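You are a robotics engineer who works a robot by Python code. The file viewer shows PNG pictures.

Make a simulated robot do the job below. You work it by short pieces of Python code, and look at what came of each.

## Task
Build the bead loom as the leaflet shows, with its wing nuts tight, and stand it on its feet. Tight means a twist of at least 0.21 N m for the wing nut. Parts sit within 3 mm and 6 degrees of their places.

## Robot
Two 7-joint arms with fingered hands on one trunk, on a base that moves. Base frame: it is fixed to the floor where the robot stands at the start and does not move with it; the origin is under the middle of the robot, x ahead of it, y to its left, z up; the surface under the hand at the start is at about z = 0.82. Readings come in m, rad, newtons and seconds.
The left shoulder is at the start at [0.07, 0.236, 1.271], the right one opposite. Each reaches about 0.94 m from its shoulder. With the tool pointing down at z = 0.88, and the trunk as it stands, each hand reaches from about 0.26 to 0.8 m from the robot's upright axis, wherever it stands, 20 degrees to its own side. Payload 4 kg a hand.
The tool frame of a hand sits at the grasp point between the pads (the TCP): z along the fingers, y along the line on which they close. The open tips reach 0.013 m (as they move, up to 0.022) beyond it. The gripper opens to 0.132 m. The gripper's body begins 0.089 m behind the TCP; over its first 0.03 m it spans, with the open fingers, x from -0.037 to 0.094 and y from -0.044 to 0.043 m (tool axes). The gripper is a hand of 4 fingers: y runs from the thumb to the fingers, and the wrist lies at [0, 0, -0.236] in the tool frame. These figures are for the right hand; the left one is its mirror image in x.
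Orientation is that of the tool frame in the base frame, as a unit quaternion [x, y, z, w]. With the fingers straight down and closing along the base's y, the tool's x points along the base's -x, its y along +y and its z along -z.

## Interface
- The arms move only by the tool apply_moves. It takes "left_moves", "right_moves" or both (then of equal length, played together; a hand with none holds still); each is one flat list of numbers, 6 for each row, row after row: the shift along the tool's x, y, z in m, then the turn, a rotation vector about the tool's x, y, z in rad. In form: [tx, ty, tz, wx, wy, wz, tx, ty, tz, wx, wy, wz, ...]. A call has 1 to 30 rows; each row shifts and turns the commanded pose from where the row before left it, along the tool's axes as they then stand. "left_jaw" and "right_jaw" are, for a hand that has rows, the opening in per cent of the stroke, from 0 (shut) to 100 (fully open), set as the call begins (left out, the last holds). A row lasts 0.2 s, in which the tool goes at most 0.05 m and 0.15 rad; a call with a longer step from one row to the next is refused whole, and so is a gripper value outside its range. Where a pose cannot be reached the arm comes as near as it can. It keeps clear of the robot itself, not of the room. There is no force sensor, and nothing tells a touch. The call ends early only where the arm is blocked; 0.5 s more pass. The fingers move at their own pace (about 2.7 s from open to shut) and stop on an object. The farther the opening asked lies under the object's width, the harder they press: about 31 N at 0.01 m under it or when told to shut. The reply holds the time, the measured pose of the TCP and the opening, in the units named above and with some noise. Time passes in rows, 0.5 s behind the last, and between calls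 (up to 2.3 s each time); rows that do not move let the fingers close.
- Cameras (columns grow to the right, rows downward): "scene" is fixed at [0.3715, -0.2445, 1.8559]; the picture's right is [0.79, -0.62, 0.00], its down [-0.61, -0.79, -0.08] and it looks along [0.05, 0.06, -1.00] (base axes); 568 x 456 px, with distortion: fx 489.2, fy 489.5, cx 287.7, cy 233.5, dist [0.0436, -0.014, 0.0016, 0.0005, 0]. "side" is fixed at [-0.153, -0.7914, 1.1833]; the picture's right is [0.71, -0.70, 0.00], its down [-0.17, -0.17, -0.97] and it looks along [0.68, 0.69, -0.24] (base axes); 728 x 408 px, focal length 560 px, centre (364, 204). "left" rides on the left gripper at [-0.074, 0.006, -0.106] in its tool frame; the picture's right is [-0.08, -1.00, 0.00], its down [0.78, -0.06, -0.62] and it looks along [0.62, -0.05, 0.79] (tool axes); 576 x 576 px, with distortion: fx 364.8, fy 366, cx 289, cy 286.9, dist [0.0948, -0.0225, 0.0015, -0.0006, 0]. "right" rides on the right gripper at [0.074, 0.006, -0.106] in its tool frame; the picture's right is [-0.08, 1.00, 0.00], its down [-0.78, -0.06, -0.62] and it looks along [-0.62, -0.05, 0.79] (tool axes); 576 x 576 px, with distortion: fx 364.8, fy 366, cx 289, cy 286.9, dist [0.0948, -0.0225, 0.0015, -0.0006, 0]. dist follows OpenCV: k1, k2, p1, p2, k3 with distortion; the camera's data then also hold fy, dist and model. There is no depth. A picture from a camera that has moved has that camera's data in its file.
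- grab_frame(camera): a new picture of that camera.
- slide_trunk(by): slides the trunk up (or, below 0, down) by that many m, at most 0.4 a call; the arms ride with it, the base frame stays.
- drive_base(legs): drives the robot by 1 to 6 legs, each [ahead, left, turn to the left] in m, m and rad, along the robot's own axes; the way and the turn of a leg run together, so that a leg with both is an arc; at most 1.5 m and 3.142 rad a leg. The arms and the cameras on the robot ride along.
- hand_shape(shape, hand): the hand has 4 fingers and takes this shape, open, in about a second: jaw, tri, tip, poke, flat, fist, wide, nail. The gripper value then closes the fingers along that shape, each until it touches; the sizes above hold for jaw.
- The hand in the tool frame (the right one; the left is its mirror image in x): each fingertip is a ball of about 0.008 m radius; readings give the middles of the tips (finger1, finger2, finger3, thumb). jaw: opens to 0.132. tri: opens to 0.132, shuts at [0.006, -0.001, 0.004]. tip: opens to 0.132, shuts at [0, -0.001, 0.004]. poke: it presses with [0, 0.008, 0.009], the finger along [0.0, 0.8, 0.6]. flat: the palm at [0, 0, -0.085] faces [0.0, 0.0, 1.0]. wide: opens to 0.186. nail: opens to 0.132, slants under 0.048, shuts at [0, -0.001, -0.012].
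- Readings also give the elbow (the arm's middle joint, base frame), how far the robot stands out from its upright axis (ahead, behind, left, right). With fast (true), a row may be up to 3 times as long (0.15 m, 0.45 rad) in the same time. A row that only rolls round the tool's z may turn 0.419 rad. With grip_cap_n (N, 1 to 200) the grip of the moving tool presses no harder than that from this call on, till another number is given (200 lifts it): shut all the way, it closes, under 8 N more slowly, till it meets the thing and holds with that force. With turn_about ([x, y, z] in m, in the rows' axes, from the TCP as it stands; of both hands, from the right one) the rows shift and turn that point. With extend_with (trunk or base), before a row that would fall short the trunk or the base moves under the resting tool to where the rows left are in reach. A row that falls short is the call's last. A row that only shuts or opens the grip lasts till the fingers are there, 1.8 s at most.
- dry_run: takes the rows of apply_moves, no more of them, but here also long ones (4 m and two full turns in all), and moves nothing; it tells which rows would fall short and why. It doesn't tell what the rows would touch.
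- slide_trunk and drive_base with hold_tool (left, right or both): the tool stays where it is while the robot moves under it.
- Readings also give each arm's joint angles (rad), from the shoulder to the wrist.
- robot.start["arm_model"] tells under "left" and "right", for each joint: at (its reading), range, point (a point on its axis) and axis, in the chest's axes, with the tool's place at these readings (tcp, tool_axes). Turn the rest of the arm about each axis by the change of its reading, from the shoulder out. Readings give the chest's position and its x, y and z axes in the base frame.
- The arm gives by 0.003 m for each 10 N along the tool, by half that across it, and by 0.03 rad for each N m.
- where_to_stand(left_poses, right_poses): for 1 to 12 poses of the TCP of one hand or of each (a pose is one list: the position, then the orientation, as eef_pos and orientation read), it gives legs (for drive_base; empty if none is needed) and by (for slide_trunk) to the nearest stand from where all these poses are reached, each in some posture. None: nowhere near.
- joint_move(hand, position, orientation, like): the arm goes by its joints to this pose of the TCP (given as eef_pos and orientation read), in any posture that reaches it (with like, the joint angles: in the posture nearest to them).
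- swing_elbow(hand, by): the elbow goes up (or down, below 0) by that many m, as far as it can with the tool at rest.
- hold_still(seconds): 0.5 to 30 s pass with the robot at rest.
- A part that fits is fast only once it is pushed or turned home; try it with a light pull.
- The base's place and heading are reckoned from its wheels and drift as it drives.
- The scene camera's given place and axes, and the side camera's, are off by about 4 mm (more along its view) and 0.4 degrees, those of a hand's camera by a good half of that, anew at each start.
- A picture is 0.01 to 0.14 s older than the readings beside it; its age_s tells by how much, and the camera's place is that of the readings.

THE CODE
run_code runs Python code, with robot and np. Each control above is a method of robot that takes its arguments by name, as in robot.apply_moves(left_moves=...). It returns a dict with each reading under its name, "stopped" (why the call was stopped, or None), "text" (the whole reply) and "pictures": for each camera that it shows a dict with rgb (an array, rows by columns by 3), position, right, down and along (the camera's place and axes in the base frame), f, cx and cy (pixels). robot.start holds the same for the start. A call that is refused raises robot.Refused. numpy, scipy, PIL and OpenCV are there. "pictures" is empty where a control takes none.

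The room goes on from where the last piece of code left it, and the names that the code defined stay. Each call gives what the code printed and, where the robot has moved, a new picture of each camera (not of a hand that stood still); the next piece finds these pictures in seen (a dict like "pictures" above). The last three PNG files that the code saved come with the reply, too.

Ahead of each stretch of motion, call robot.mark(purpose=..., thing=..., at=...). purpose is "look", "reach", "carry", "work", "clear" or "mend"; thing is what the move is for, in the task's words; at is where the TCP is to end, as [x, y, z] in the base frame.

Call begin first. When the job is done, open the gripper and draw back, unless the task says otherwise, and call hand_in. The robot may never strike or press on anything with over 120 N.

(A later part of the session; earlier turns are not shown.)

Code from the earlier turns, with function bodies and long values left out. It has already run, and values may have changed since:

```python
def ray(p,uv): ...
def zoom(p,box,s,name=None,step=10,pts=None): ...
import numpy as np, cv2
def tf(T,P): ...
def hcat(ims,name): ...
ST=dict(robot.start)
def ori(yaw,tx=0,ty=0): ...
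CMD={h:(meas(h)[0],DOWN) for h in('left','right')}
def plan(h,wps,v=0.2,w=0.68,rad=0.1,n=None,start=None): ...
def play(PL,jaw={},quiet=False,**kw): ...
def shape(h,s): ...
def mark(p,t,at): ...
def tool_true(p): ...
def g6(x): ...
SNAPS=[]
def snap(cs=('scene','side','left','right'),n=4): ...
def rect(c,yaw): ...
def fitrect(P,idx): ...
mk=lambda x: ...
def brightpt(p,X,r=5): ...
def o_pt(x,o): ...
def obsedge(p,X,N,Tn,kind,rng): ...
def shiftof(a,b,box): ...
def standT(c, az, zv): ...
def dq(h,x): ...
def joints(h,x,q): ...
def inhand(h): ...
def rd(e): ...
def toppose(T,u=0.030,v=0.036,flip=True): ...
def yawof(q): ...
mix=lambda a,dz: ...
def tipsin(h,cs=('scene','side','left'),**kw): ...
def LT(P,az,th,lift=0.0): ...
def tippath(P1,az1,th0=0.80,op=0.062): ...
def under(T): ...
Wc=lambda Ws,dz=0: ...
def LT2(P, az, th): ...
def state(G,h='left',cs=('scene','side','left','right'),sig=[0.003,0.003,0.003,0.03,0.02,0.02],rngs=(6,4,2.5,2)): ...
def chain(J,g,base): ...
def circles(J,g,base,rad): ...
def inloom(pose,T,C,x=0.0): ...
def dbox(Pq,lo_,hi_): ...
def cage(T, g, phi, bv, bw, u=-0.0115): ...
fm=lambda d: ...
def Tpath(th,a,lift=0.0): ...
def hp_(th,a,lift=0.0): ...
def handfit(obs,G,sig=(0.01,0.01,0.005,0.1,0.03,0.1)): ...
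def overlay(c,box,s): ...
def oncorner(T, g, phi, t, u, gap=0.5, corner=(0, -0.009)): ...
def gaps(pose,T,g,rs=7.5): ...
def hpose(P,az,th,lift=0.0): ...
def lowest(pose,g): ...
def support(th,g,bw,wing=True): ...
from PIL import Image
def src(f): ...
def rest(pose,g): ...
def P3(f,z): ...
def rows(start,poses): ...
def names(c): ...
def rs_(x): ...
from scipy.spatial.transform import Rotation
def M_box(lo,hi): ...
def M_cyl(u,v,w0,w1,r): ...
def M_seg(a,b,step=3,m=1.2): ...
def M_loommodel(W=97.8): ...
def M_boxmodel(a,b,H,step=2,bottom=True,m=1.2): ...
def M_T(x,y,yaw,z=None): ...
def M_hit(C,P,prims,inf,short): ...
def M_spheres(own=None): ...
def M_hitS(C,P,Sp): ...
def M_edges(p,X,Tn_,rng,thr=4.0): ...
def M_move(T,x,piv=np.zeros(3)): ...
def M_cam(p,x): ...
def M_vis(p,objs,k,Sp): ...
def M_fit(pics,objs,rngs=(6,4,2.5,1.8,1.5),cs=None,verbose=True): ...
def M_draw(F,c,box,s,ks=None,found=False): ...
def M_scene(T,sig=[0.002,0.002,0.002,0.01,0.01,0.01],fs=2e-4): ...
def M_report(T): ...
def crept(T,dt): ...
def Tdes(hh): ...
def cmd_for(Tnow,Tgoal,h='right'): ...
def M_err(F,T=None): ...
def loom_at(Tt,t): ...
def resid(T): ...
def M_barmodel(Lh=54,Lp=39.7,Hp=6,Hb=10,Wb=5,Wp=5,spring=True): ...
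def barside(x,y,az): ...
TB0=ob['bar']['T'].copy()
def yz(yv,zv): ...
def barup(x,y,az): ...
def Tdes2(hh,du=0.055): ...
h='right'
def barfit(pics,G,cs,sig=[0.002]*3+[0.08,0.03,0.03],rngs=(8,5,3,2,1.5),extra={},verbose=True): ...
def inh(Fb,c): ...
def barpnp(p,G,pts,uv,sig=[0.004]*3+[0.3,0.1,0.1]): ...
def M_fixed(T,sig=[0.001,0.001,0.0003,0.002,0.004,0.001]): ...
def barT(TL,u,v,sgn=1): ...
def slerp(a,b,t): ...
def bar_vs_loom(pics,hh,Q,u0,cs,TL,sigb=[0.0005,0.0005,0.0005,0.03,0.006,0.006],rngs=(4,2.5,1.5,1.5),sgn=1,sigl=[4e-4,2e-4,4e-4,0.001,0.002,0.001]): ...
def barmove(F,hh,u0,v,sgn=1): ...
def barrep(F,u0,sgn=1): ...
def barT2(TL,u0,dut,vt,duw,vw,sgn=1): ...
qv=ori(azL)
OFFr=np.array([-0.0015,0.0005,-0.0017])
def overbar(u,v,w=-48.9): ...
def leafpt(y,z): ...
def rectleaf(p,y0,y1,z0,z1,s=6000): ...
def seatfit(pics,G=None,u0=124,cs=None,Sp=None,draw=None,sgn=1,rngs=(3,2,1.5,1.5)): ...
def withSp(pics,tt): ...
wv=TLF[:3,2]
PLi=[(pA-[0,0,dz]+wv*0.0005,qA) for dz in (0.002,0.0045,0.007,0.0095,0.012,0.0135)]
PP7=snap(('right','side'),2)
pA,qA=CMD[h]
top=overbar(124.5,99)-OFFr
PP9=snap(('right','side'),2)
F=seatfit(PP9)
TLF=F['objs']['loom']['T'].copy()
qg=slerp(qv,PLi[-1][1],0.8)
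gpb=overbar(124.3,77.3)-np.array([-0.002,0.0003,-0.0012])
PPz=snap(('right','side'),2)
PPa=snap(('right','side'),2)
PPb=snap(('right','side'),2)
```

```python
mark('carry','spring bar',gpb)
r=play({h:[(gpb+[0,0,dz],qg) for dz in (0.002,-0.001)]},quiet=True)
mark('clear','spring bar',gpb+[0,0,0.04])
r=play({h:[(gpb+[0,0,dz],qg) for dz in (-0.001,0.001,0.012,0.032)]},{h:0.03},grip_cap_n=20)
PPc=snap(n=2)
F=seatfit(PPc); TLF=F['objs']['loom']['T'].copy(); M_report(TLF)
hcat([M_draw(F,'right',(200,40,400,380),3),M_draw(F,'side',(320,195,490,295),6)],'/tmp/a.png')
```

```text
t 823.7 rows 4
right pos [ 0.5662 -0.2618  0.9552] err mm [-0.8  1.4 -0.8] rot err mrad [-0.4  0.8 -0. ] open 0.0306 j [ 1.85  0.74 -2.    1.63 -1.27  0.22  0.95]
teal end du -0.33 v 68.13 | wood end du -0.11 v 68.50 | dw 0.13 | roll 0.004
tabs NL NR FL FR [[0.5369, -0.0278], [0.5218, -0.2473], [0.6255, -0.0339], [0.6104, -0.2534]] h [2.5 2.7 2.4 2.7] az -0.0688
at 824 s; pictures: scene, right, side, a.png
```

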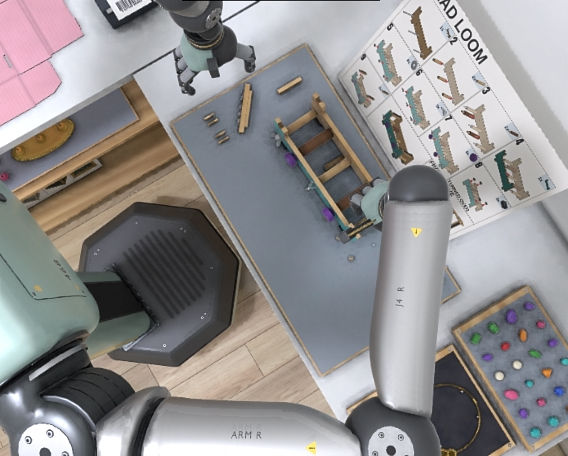

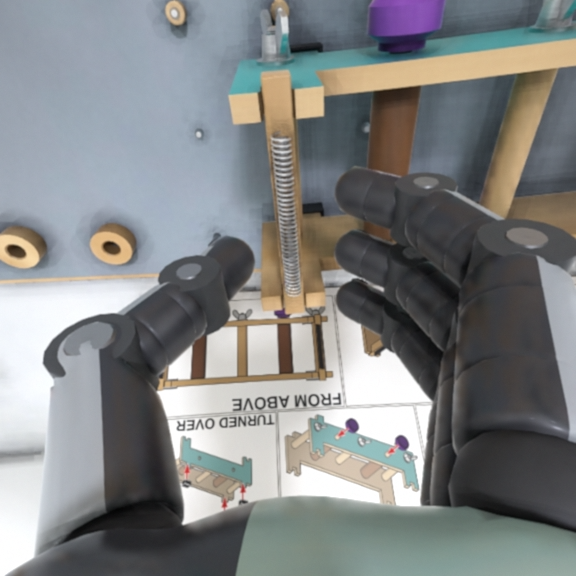

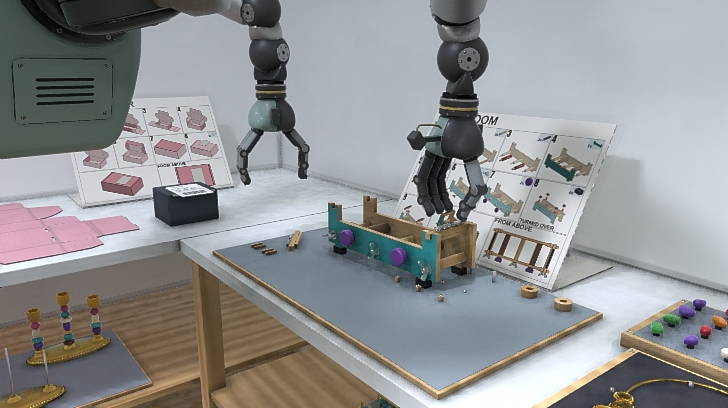

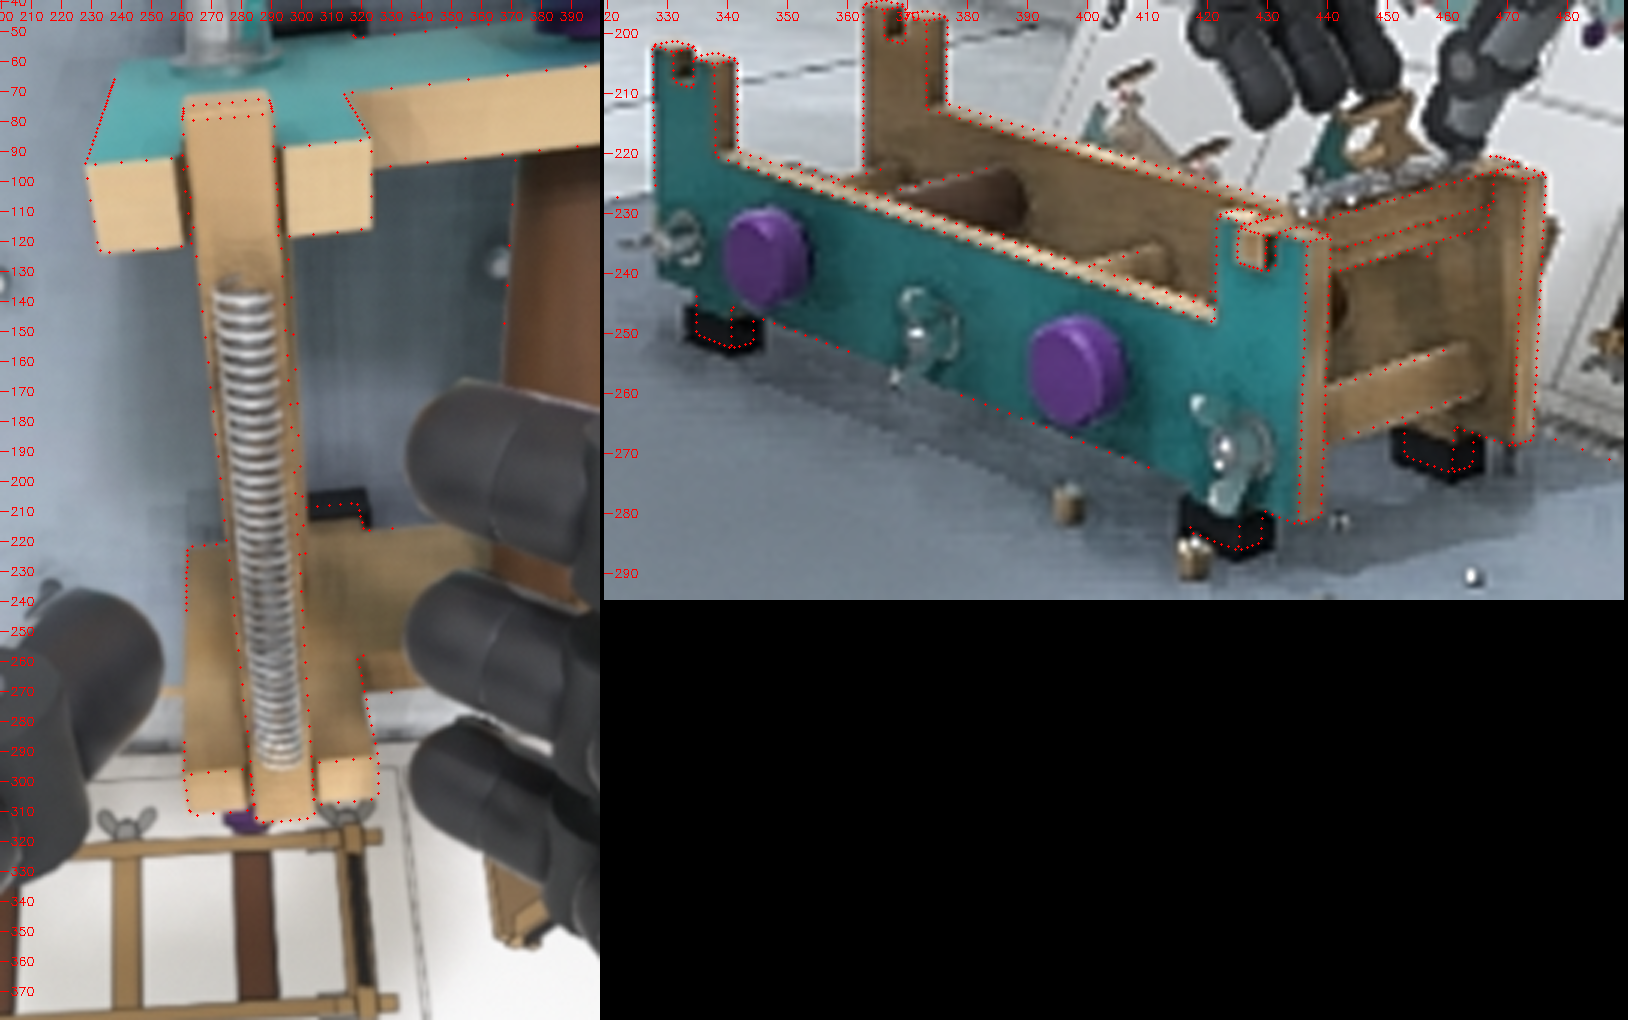

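```python
MBAR=M_barmodel(Lh=52.6,Lp=38.8,Hp=6.2,Hb=9.8)
sdir=TB0[:3,2]; cb=TB0[:3,3]+0.0048*sdir; yb=np.arctan2(TB0[1,0],TB0[0,0]); qp=ori(yb); print(cb,yb,qp.as_matrix())
OFFl=tool_true(PPc['left'])[:3,3]-CMD['left'][0]; print(OFFl)
hv=(np.r_[cb[:2],0.860],qp)
PLl=plan('left',[(np.r_[cb[:2],0.90],qp),(hv[0],qp,0.06)],v=0.055,rad=0.03)
pr_,qr_=CMD['right']
PLr=plan('right',[(pr_+[-0.004,0,0.03],slerp(qr_,ori(1.15),0.15)),(np.array([0.51,-0.245,1.02]),ori(1.15))],v=0.12,rad=0.02,n=len(PLl))
print(len(PLl),len(PLr),dq('left',PLl),dq('right',PLr))
# final pose and the way there
uL=TLF[:3,0]; qh=yz([0,0,1],uL); ph=tf(TLF,np.array([[-0.124-0.010,0.094,-0.0489]]))[0]
print(ph,(qp.inv()*qh).as_rotvec(),np.linalg.norm((qp.inv()*qh).as_rotvec()))
for t in np.linspace(0,1,9):
    q_=slerp(qp,qh,t); print(round(t,2),'z',np.round(q_.apply([0,0,1]),2),'x',np.round(q_.apply([1,0,0]),2),'y',np.round(q_.apply([0,1,0]),2))
```

```text
[0.5127 0.0843 0.834 ] 0.7815695083411773 [[-0.7098 -0.7044  0.    ]
 [-0.7044  0.7098  0.    ]
 [-0.      0.     -1.    ]]
[-0.0004 -0.0002  0.0017]
11 11 every row is in reach every row is in reach
[ 0.5829 -0.0068  0.9394] [-0.7779  1.718  -1.7163] 2.5499487934909437
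0.0 z [ 0.  0. -1.] x [-0.71 -0.7   0.  ] y [-0.7   0.71  0.  ]
0.12 z [-0.21 -0.1  -0.97] x [-0.52 -0.83  0.2 ] y [-0.83  0.55  0.12]
0.25 z [-0.38 -0.25 -0.89] x [-0.27 -0.89  0.36] y [-0.88  0.38  0.27]
0.38 z [-0.49 -0.41 -0.77] x [ 0.01 -0.89  0.46] y [-0.87  0.22  0.44]
0.5 z [-0.54 -0.58 -0.61] x [ 0.3  -0.81  0.5 ] y [-0.79  0.08  0.61]
0.62 z [-0.52 -0.74 -0.44] x [ 0.57 -0.68  0.46] y [-0.64 -0.01  0.77]
0.75 z [-0.42 -0.87 -0.27] x [ 0.79 -0.5   0.36] y [-0.45 -0.06  0.89]
0.88 z [-0.27 -0.96 -0.12] x [ 0.94 -0.29  0.2 ] y [-0.23 -0.06  0.97]
1.0 z [-0.07 -1.    0.  ] x [ 1.   -0.07 -0.  ] y [0. 0. 1.]
at 824 s; pictures: scene, side
```

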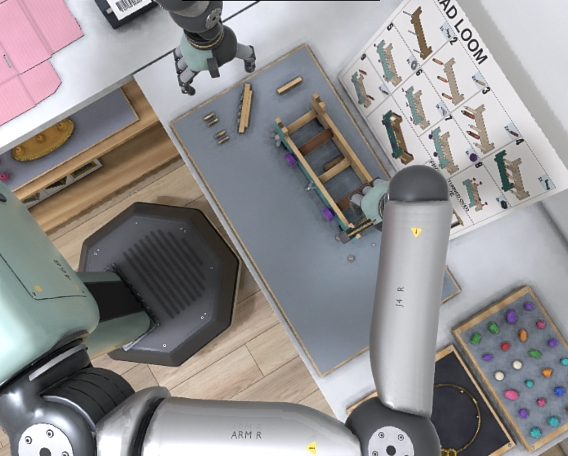

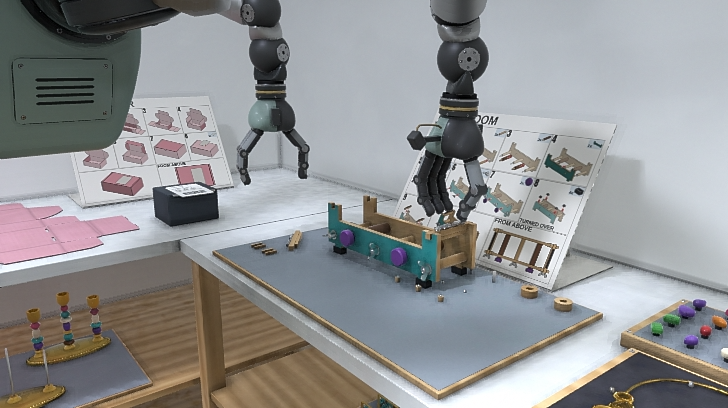

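```python
mark('reach','spring bar',hv[0])
shape('left','nail')
r=play({'left':PLl,'right':PLr},{'left':0.033,'right':0.10},grip_cap_n=20)
PPd=snap(n=2); print(ST['left_fingertips'])
ob=M_fixed(TLF); ob['bar']=dict(T=TB0.copy(),m=MBAR,sig=[0.001,1e-6,0.001,1e-6,0.01,1e-6],small=True)
F=M_fit(PPd,ob,rngs=(8,5,3,2,1.5),cs=['left','side','scene']); inh(F,'left'); print(F['objs']['bar']['T'][:3,3],tool_true(F['C']['left'])[:3,3]-CMD['left'][0])
Image.fromarray(M_draw(F,'left',(130,40,450,400),3)).save('/tmp/a.png')
```

```text
None 0.1295 [[-0.0232  0.1011 -0.0112]
 [ 0.0001  0.0747  0.0052]
 [ 0.0219  0.0973 -0.0075]
 [ 0.0001 -0.0754  0.0039]]
t 827.7 rows 11
left pos [0.5117 0.0852 0.8615] err mm [-1.   0.9  1.5] rot err mrad [ 2.6 -1.1  0.6] open 0.0336 j [ 1.76  0.3  -2.14  1.7  -1.03  0.11 -0.98]
right pos [ 0.5082 -0.2446  1.0191] err mm [-1.8  0.4 -0.9] rot err mrad [2.3 3.9 2.2] open 0.0978 j [ 2.12  0.74 -2.13  1.92 -1.27  0.32 -0.04]
[[-0.0232, 0.1037, -0.0119], [0.0002, 0.025, -0.011], [0.0235, 0.1004, -0.0114], [-0.0002, -0.0264, -0.0129]]
left shift [-0.6  0.2  0.5  0.8  1.3  0.8] {'loom': (4, 0.14), 'railL': (17, 0.19), 'mat': (8, 1.47), 'bar': (167, 0.32)}
side shift [ 0.  -0.   0.   0.3  0.1 -0. ] {'loom': (678, 0.2), 'mat': (40, 0.18), 'bar': (142, 0.39)}
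scene shift [ 0.1  0.   0.   0.1 -0.1  0. ] {'loom': (415, 0.26), 'railL': (39, 0.15), 'railR': (25, 0.26), 'mat': (49, 0.18), 'bar': (89, 0.39)}
[[-1.     0.001 -0.002 -1.377]
 [-0.002 -0.001  1.    -6.322]
 [ 0.001  1.     0.001 27.945]]
[0.5166 0.0809 0.834 ] [-0.0015  0.0001  0.0019]
at 828 s; pictures: scene, right, left, side, a.png
```

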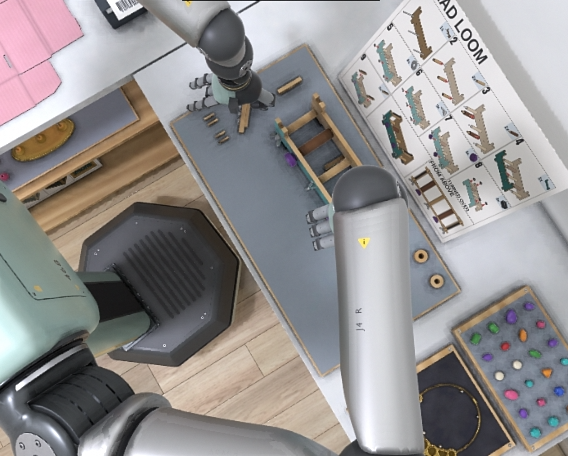

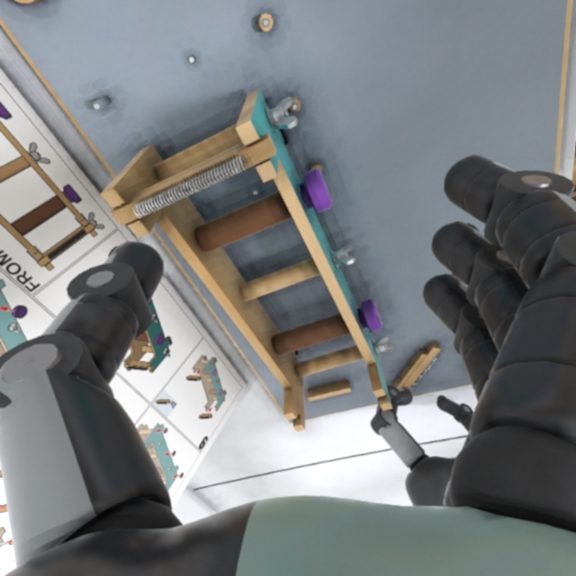

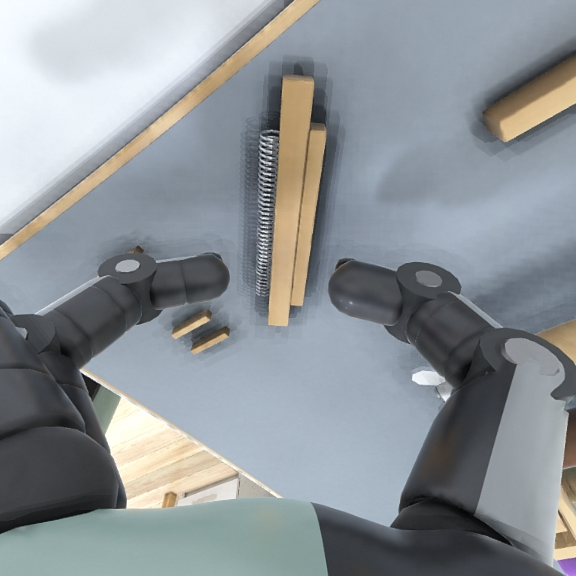

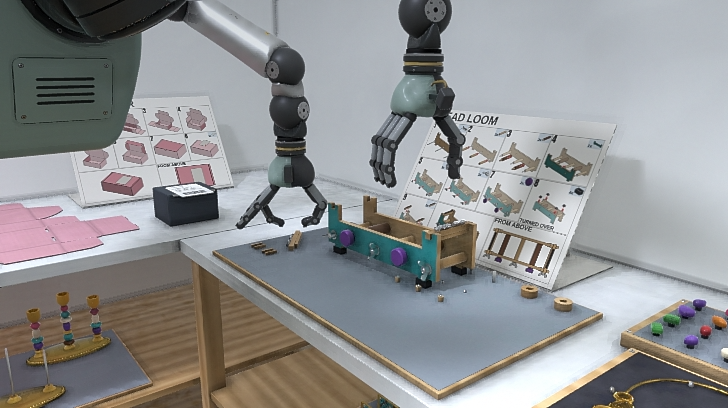

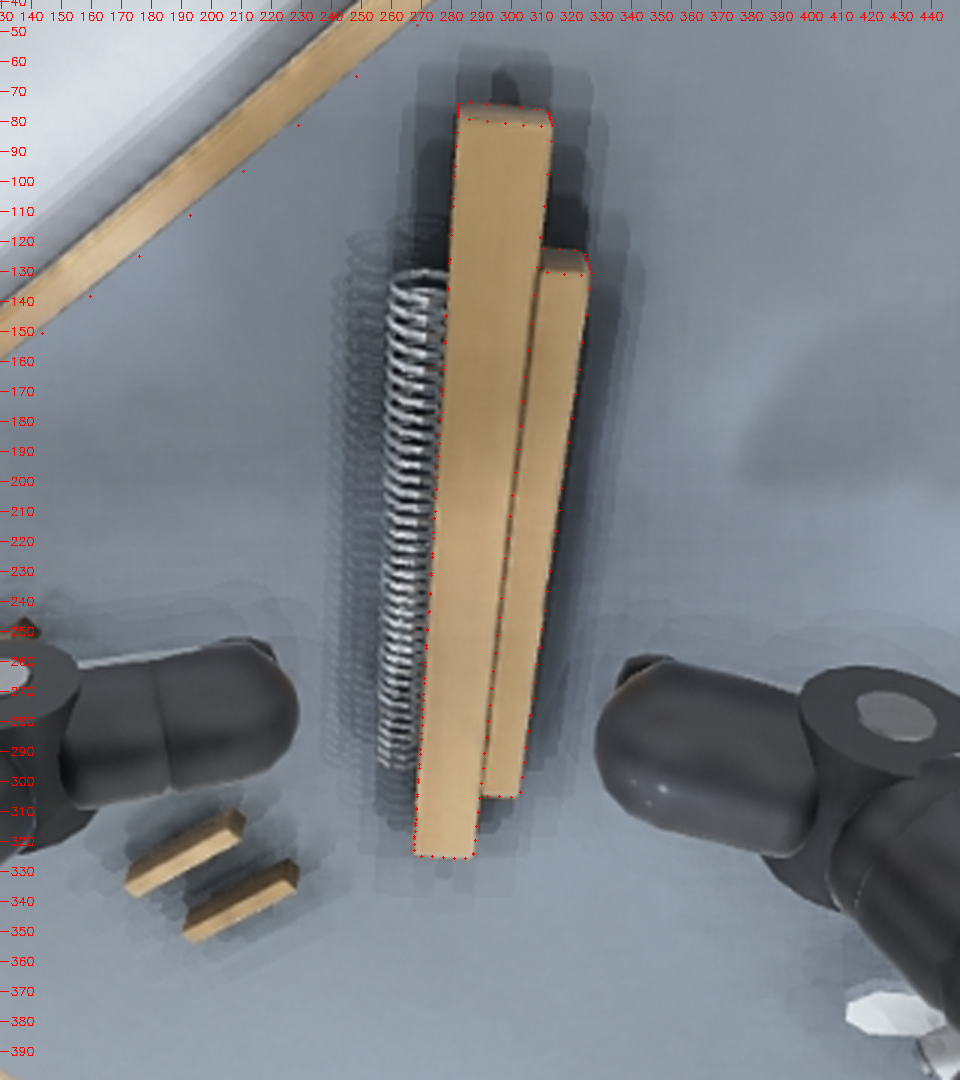

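```python
pl_=PPd['left']; Tt=tool_true(pl_)
def px2tool(p,uv,x):
    Tt=tool_true(p);Ti=np.linalg.inv(Tt);C=tf(Ti,np.asarray(p['position'])[None])[0];d=np.array([Ti[:3,:3]@np.asarray(ray(p,u_)).reshape(-1)[-3:] for u_ in uv])
    return (C+d*((x*1e-3-C[0])/d[:,0])[:,None])*1000
im1=zoom(pl_,(170,235,245,310),12); im2=zoom(pl_,(315,240,390,325),11)
hcat([im1,im2],'/tmp/a.png')
print(ray(pl_,(222,259)))
Image.fromarray(zoom(PPd['side'],(225,150,345,265),8)).save('/tmp/b.png')
```

```text
[-0.4889 -0.301  -0.8188]
at 828 s; pictures: a.png, b.png
```

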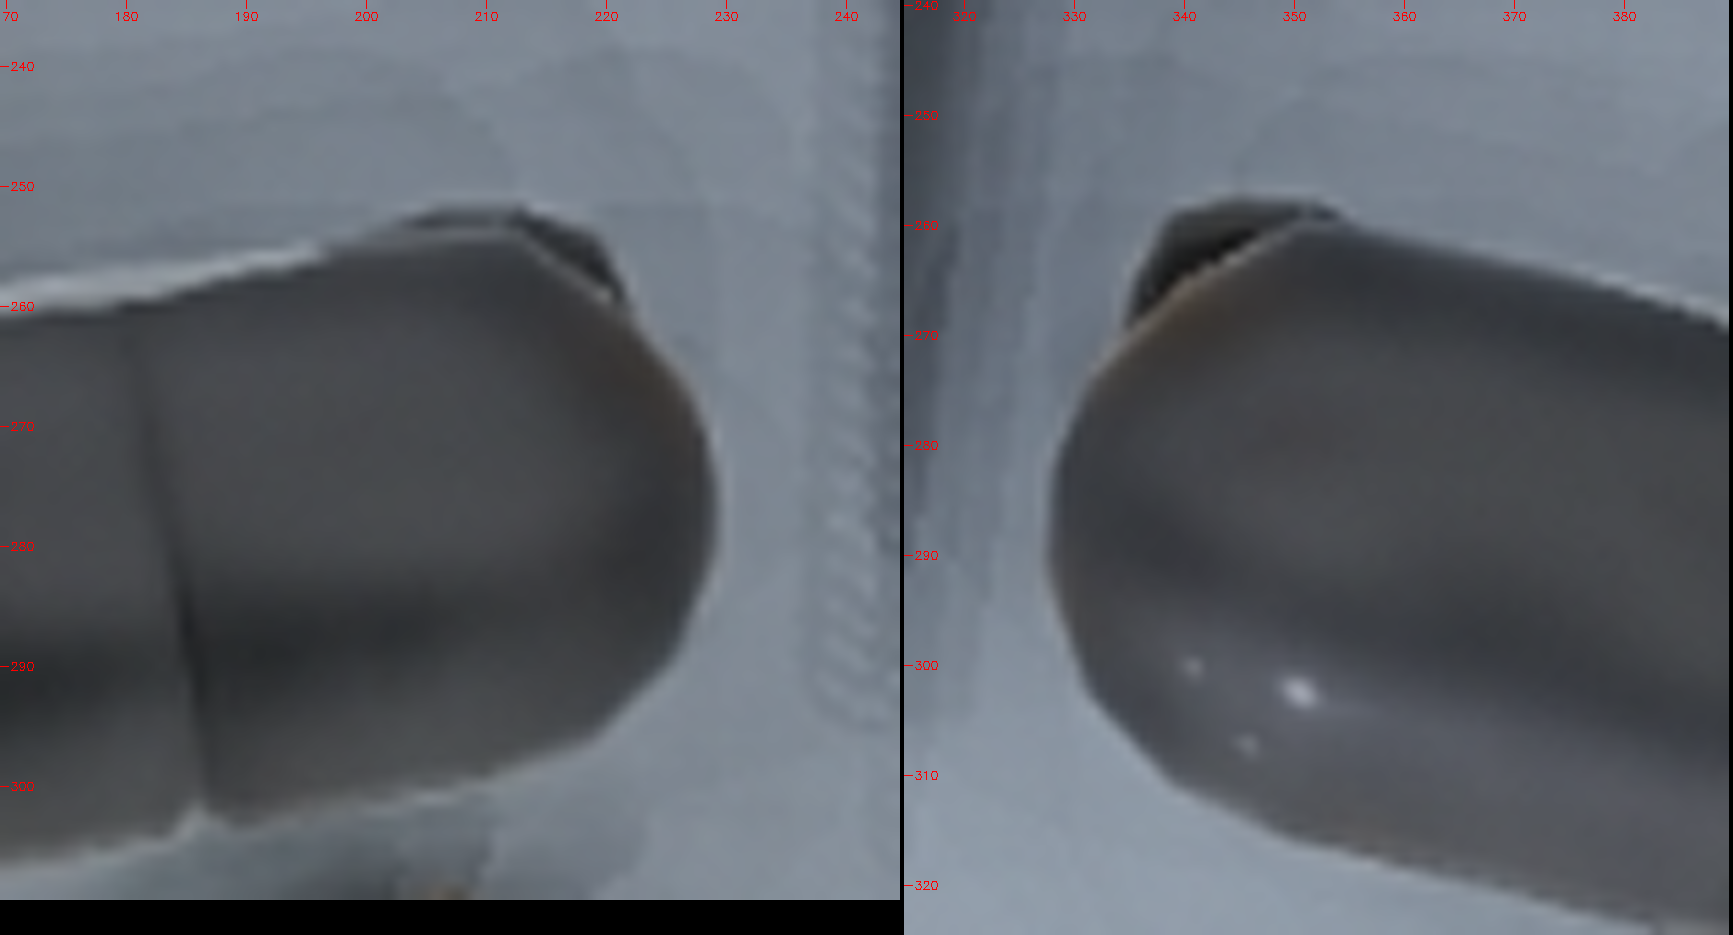

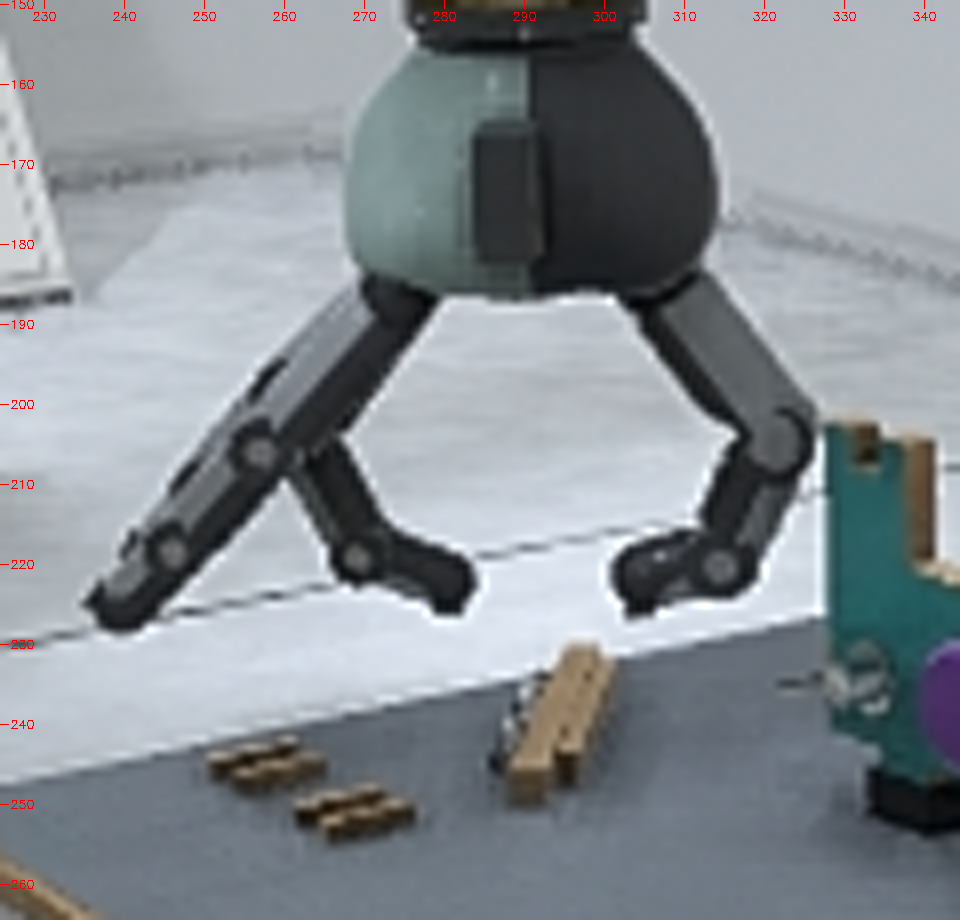

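```python
for x in (-3,-4,-5,-6):
    print(x,np.round(px2tool(pl_,[(219.3,254.5),(212.5,251.5),(205,252.3),(338.5,259),(345,257.5),(353,258.5)],x)[:,1:],1).tolist())
print('ball fronts',np.round(px2tool(pl_,[(229.3,278),(327.5,288)],0),1))
ps=PPd['side']; Ti=np.linalg.inv(tool_true(F['C']['left']))
def side2tool(uv,x=0):
    C=tf(Ti,np.asarray(ps['position'])[None])[0];d=np.array([Ti[:3,:3]@ray(ps,u_) for u_ in uv]);return np.round((C+d*((x*1e-3-C[0])/d[:,0])[:,None])*1000,1)
print(side2tool([(282,226),(279,226.2),(284,222),(303,226.5),(300.8,222),(269,222.5),(314.5,224.5),(240,228.5)],0))
print(tool_true(F['C']['left'])[:3,3])
```

```text
-3 [[21.7, 0.7], [24.3, 2.3], [26.8, 1.5], [-20.7, 2.8], [-23.2, 4.0], [-26.1, 3.7]]
-4 [[21.5, -0.8], [24.1, 0.8], [26.5, -0.0], [-20.4, 1.3], [-22.9, 2.5], [-25.7, 2.2]]
-5 [[21.2, -2.3], [23.8, -0.7], [26.1, -1.6], [-20.0, -0.3], [-22.5, 0.9], [-25.3, 0.6]]
-6 [[21.0, -3.8], [23.5, -2.3], [25.8, -3.1], [-19.7, -1.8], [-22.1, -0.6], [-24.9, -0.9]]
ball fronts [[  0.   17.2  -8.5]
 [  0.  -16.  -10.7]]
[[  0.   21.6  -1.2]
 [  0.   27.7  -0.8]
 [  0.   17.3  -9.7]
 [  0.  -20.8  -0.3]
 [  0.  -16.6  -9.8]
 [  0.   47.6  -8.5]
 [  0.  -44.1  -4.6]
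 [  0.  106.8   4.3]]
[0.5112 0.0844 0.8619]
at 828 s; pictures: none, as the robot has not moved
```

```python
h='left'; TB0=F['objs']['bar']['T'].copy()
def pivc(Tt):
    b=tf(np.linalg.inv(TB0),tf(Tt,np.array([[0,0.025,-0.011]])))[0]*1000
    return np.array([b[2]+6.2,5-b[1],b[0]])   # ball centre: out from the pivot, height, along the bar
Tt=tool_true(F['C']['left']); print(pivc(Tt))
sdir=TB0[:3,2]; ddir=TB0[:3,0]
def ballto(Tt,x,z):
    c=pivc(Tt); return (CMD[h][0]+sdir*(x-c[0])*1e-3+np.array([0,0,(z-c[1])*1e-3])-ddir*c[2]*1e-3,CMD[h][1])
PLd=[ballto(Tt,x,z) for x,z in ((36.5,35),(35,25),(33.5,16.5),(32,11.2))]
mark('mend','spring bar',PLd[-1][0])
r=play({h:PLd})
PPe=snap(('left','side'),2)
ob=M_fixed(TLF); ob['bar']=dict(T=TB0.copy(),m=MBAR,sig=[0.0004,1e-6,0.0004,1e-6,0.004,1e-6],small=True)
F=M_fit(PPe,ob,rngs=(8,5,3,2,1.5)); TB0=F['objs']['bar']['T'].copy(); Tt=tool_true(F['C']['left']); print(pivc(Tt),ST['left_fingertips'])
hcat([M_draw(F,'left',(170,60,420,380),3),zoom(PPe['side'],(235,200,345,265),9)],'/tmp/a.png')
```

```text
[37.4899 43.9664 -1.4965]
t 828.8 rows 4
left pos [0.5171 0.083  0.8273] err mm [-0.5  1.6  0.1] rot err mrad [1.1 2.6 0.6] open 0.0336 j [ 1.69  0.27 -2.17  1.62 -1.    0.08 -1.01]
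left shift [-0.5 -0.6  0.1  0.1  0.   0.5] {'loom': (1, 0.14), 'railL': (9, 0.95), 'mat': (6, 0.25), 'bar': (142, 0.37)}
side shift [ 0.   0.   0.   0.3  0.1 -0. ] {'loom': (674, 0.2), 'mat': (36, 0.23), 'bar': (163, 0.34)}
[31.8831 11.0789  0.5178] [[-0.0232, 0.1037, -0.0119], [0.0002, 0.025, -0.011], [0.0235, 0.1004, -0.0114], [-0.0002, -0.0264, -0.0129]]
at 829 s; pictures: scene, left, side, a.png
```

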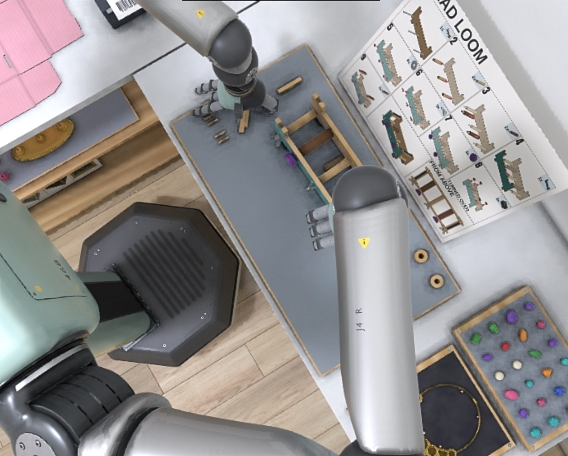

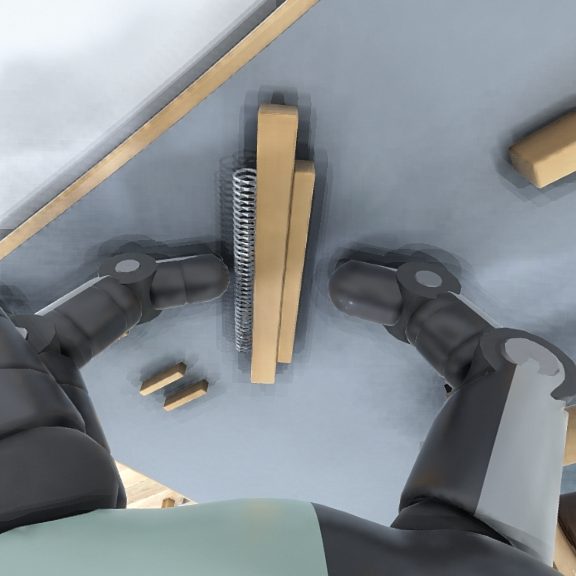

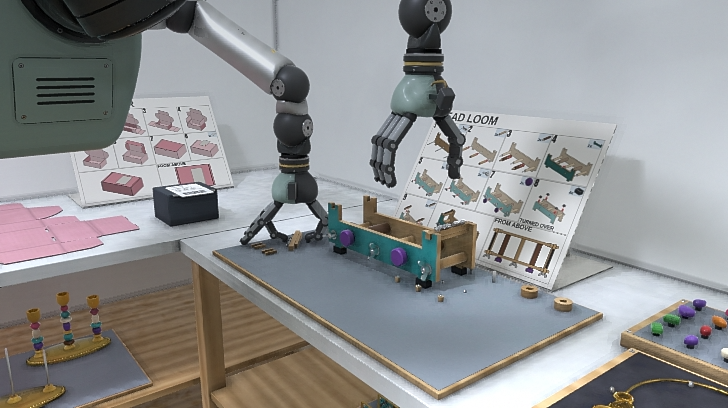

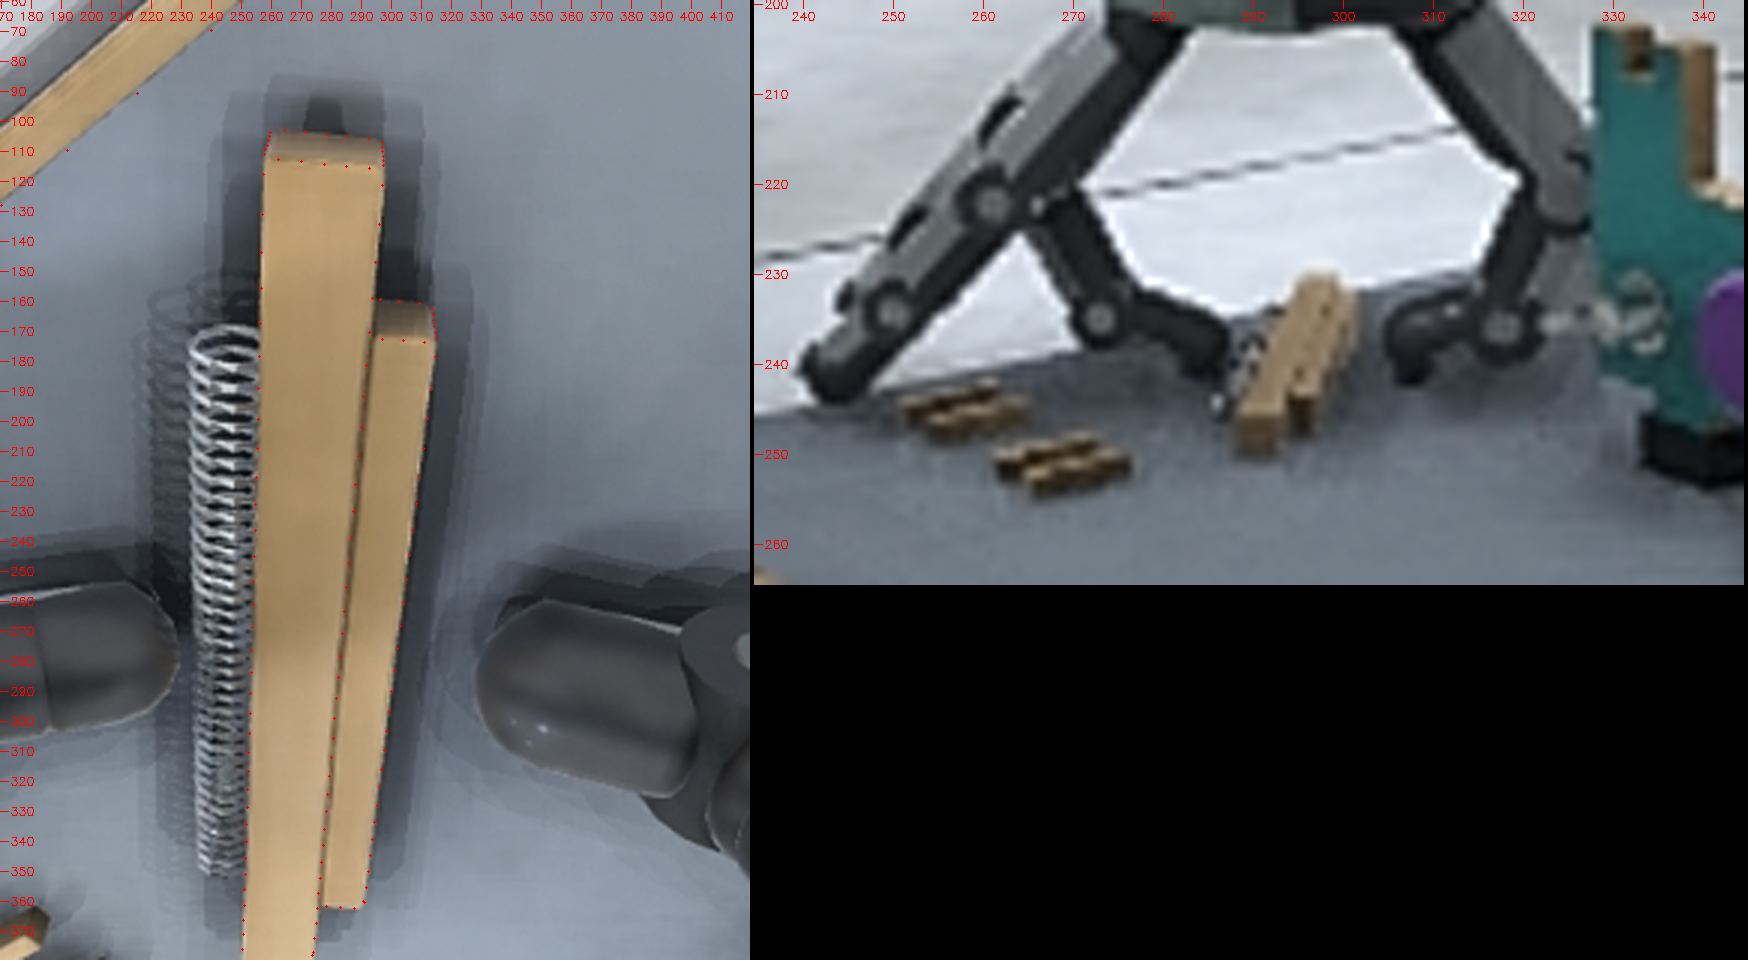

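```python
PLs=[ballto(Tt,x,z) for x,z in ((28.5,11.1),(25.5,11.5),(23.3,13.2),(21.3,16),(18.8,19.3),(15.5,22),(11,23.4),(6.5,23.6))]
mark('mend','spring bar',PLs[-1][0])
r=play({h:PLs})
PPe=snap(('left','side'),2); print(pivc(tool_true(PPe['left'])))
hcat([zoom(PPe['left'],(170,60,420,380),3),zoom(PPe['side'],(235,200,345,265),9)],'/tmp/a.png')
```

```text
t 830.9 rows 8
left pos [0.5351 0.0647 0.8428] err mm [-0.   1.6  3. ] rot err mrad [ 0.8 -1.9  0.6] open 0.0333 j [ 1.71  0.21 -2.17  1.55 -1.    0.14 -1.01]
[ 5.5121 23.5993  0.4046]
at 831 s; pictures: scene, left, side, a.png
```

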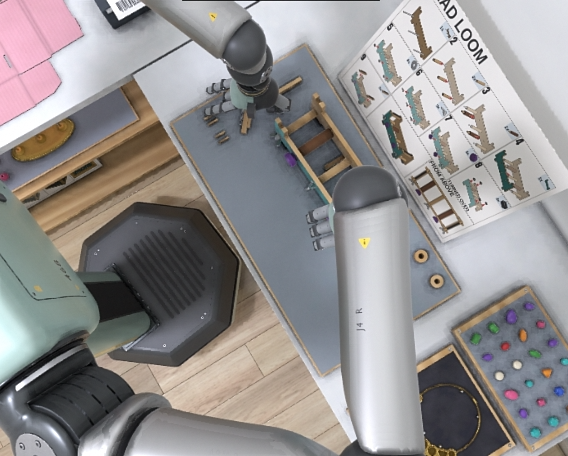

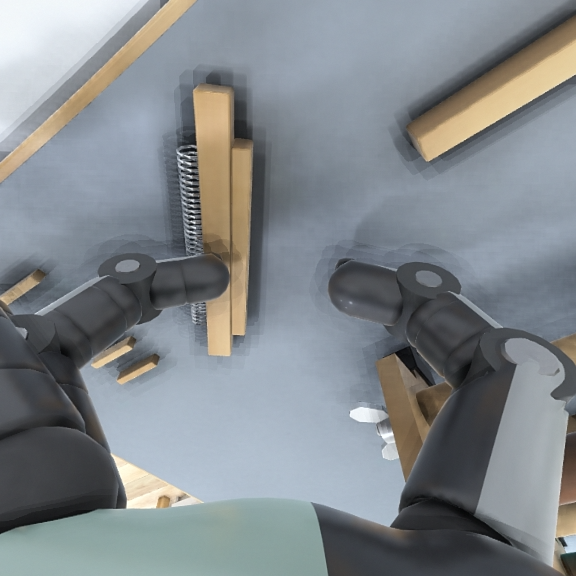

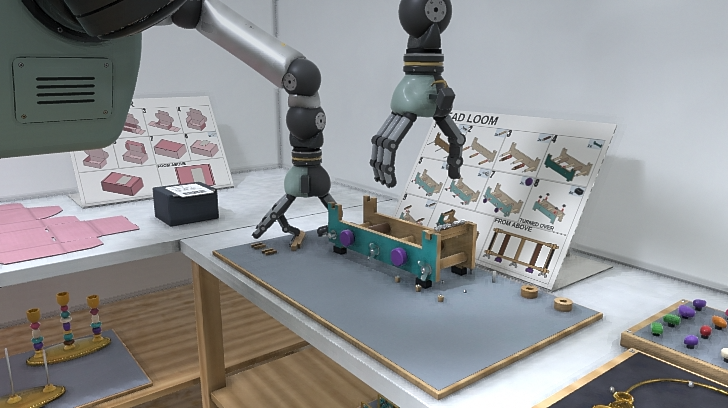

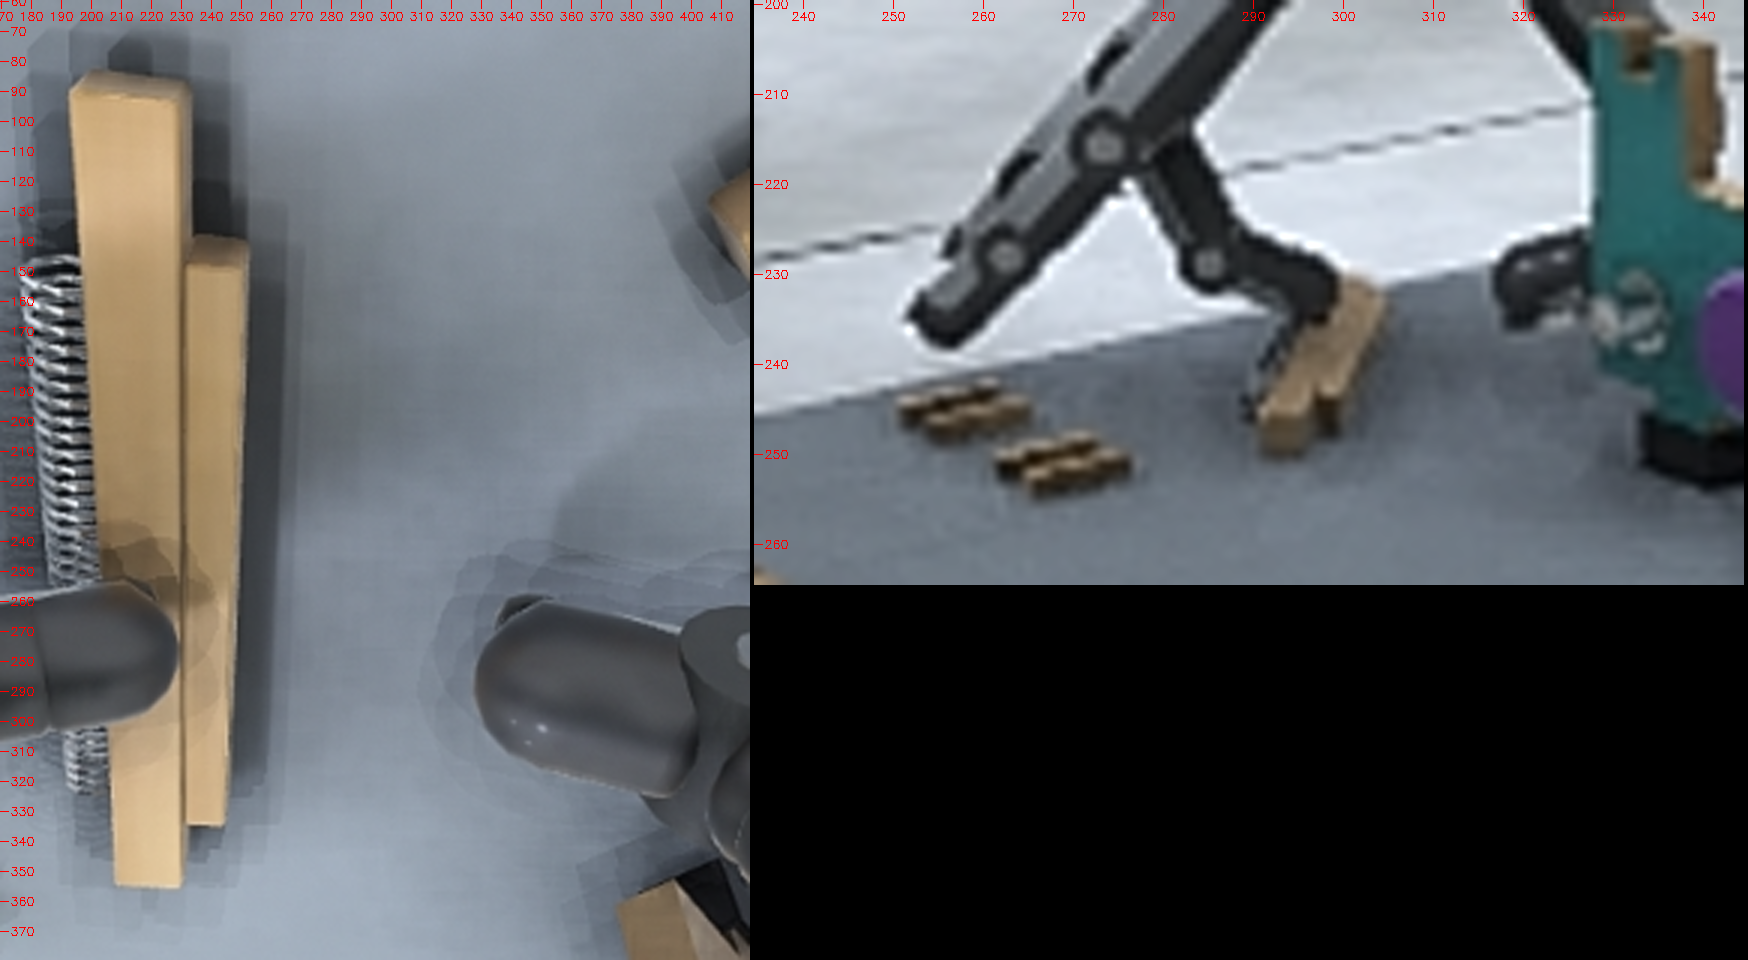

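```python
ob=M_fixed(TLF); G=TB0.copy(); G[:3,3]-=0.0055*sdir
ob['bar']=dict(T=G,m=MBAR,sig=[0.001,1e-6,0.002,1e-6,0.02,1e-6],small=True)
F=M_fit(PPe,ob,rngs=(8,5,3,2,1.5)); TB2=F['objs']['bar']['T'].copy()
print(np.round((np.linalg.inv(TB0)@TB2)[:3]*[1,1,1,1000],3), pivc(tool_true(F['C']['left'])))
Image.fromarray(M_draw(F,'left',(150,60,400,380),3)).save('/tmp/a.png')
for s_ in SNAPS[::1]:
    p_=s_[1].get('left')
    if p_ is not None and p_['st'].get('left_shape')=='nail' and s_[0]<820: print(s_[0],end=' ')
print(robot.start['text'][-1500:] if 'text' in robot.start else '')
```

```text
left shift [-0.8  0.5  0.2 -1.1  2.   2.7] {'loom': (14, 0.08), 'railL': (24, 0.35), 'mat': (11, 0.32), 'bar': (136, 0.47)}
side shift [ 0.   0.1 -0.1  0.1  0.3  0. ] {'loom': (675, 0.21), 'mat': (41, 0.19), 'bar': (109, 0.22)}
[[ 1.     0.     0.018  0.038]
 [-0.     1.    -0.     0.   ]
 [-0.018  0.     1.    -6.508]] [ 6.2821 24.008  -0.025 ]
183.9 184.8 187.4 188.5 192.7 193.3 194.8 197.7 204.1 208.8 212.4 216.7 218.6 227.2 229.8 231.3 234.4 235.1 235.9 236.6 237.7 238.4 239.7 239.7 416.0 417.3 419.1 419.6 421.1 421.1 422.4 423.4 425.3 427.1 428.4 428.4 431.8 433.6 433.6 435.5 437.0 437.0 t: 0.0
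left_eef_pos: [0.5598, -0.0153, 1.0956]
left_orientation: [0.0, 1.0, 0.001, 0.001]
left_opening: 0.1318
left_shape: jaw
left_fingertips: [[-0.0231, 0.0735, 0.0056], [0.0002, 0.0743, 0.0054], [0.0227, 0.0739, 0.0049], [0.0001, -0.0758, 0.0037]]
left_joint angles: [2.019, 0.052, -1.834, 1.312, -1.461, 0.49, -1.913]
left_elbow: [0.3881, 0.2239, 1.415]
right_eef_pos: [0.3809, -0.4419, 1.1548]
right_orientation: [0.0, 1.0, 0.001, 0.0]
right_opening: 0.1321
right_shape: jaw
right_fingertips: [[0.0229, 0.0745, 0.0052], [0.0001, 0.0747, 0.0048], [-0.0232, 0.0743, 0.0055], [0.0007, -0.0749, 0.0045]]
right_joint angles: [0.037, 2.185, 0.168, 2.077, -1.408, 0.627, 0.602]
right_elbow: [0.0955, -0.5138, 1.4764]
trunk travel left (down, up): [-0.75, 0.19]
robot x, y, heading: [0.0007, 0.0003, 0.002]
stands out: [0.66, 0.288, 0.3, 0.603]
chest position: [0.0041, -0.0032, 1.2701]
chest axes: [[1.0, 0.0, -0.0031], [0.0, 1.0, 0.0017], [0.0031, -0.0017, 1.0]]
at 831 s; pictures: a.png
```

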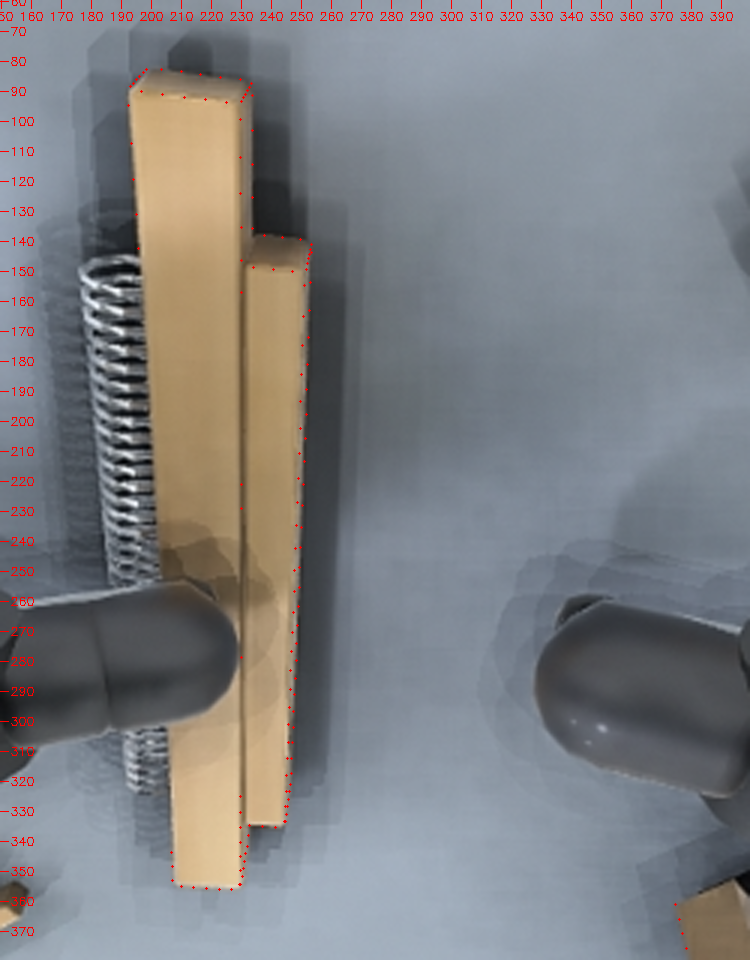

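```python
hcat([zoom(PPe['left'],(170,75,270,175),9),zoom(PPd['right'],(195,85,305,195),8)],'/tmp/a.png')
import importlib.util; print(importlib.util.find_spec('mujoco'),importlib.util.find_spec('numba'))
```

```text
at 831 s; pictures: a.png
```

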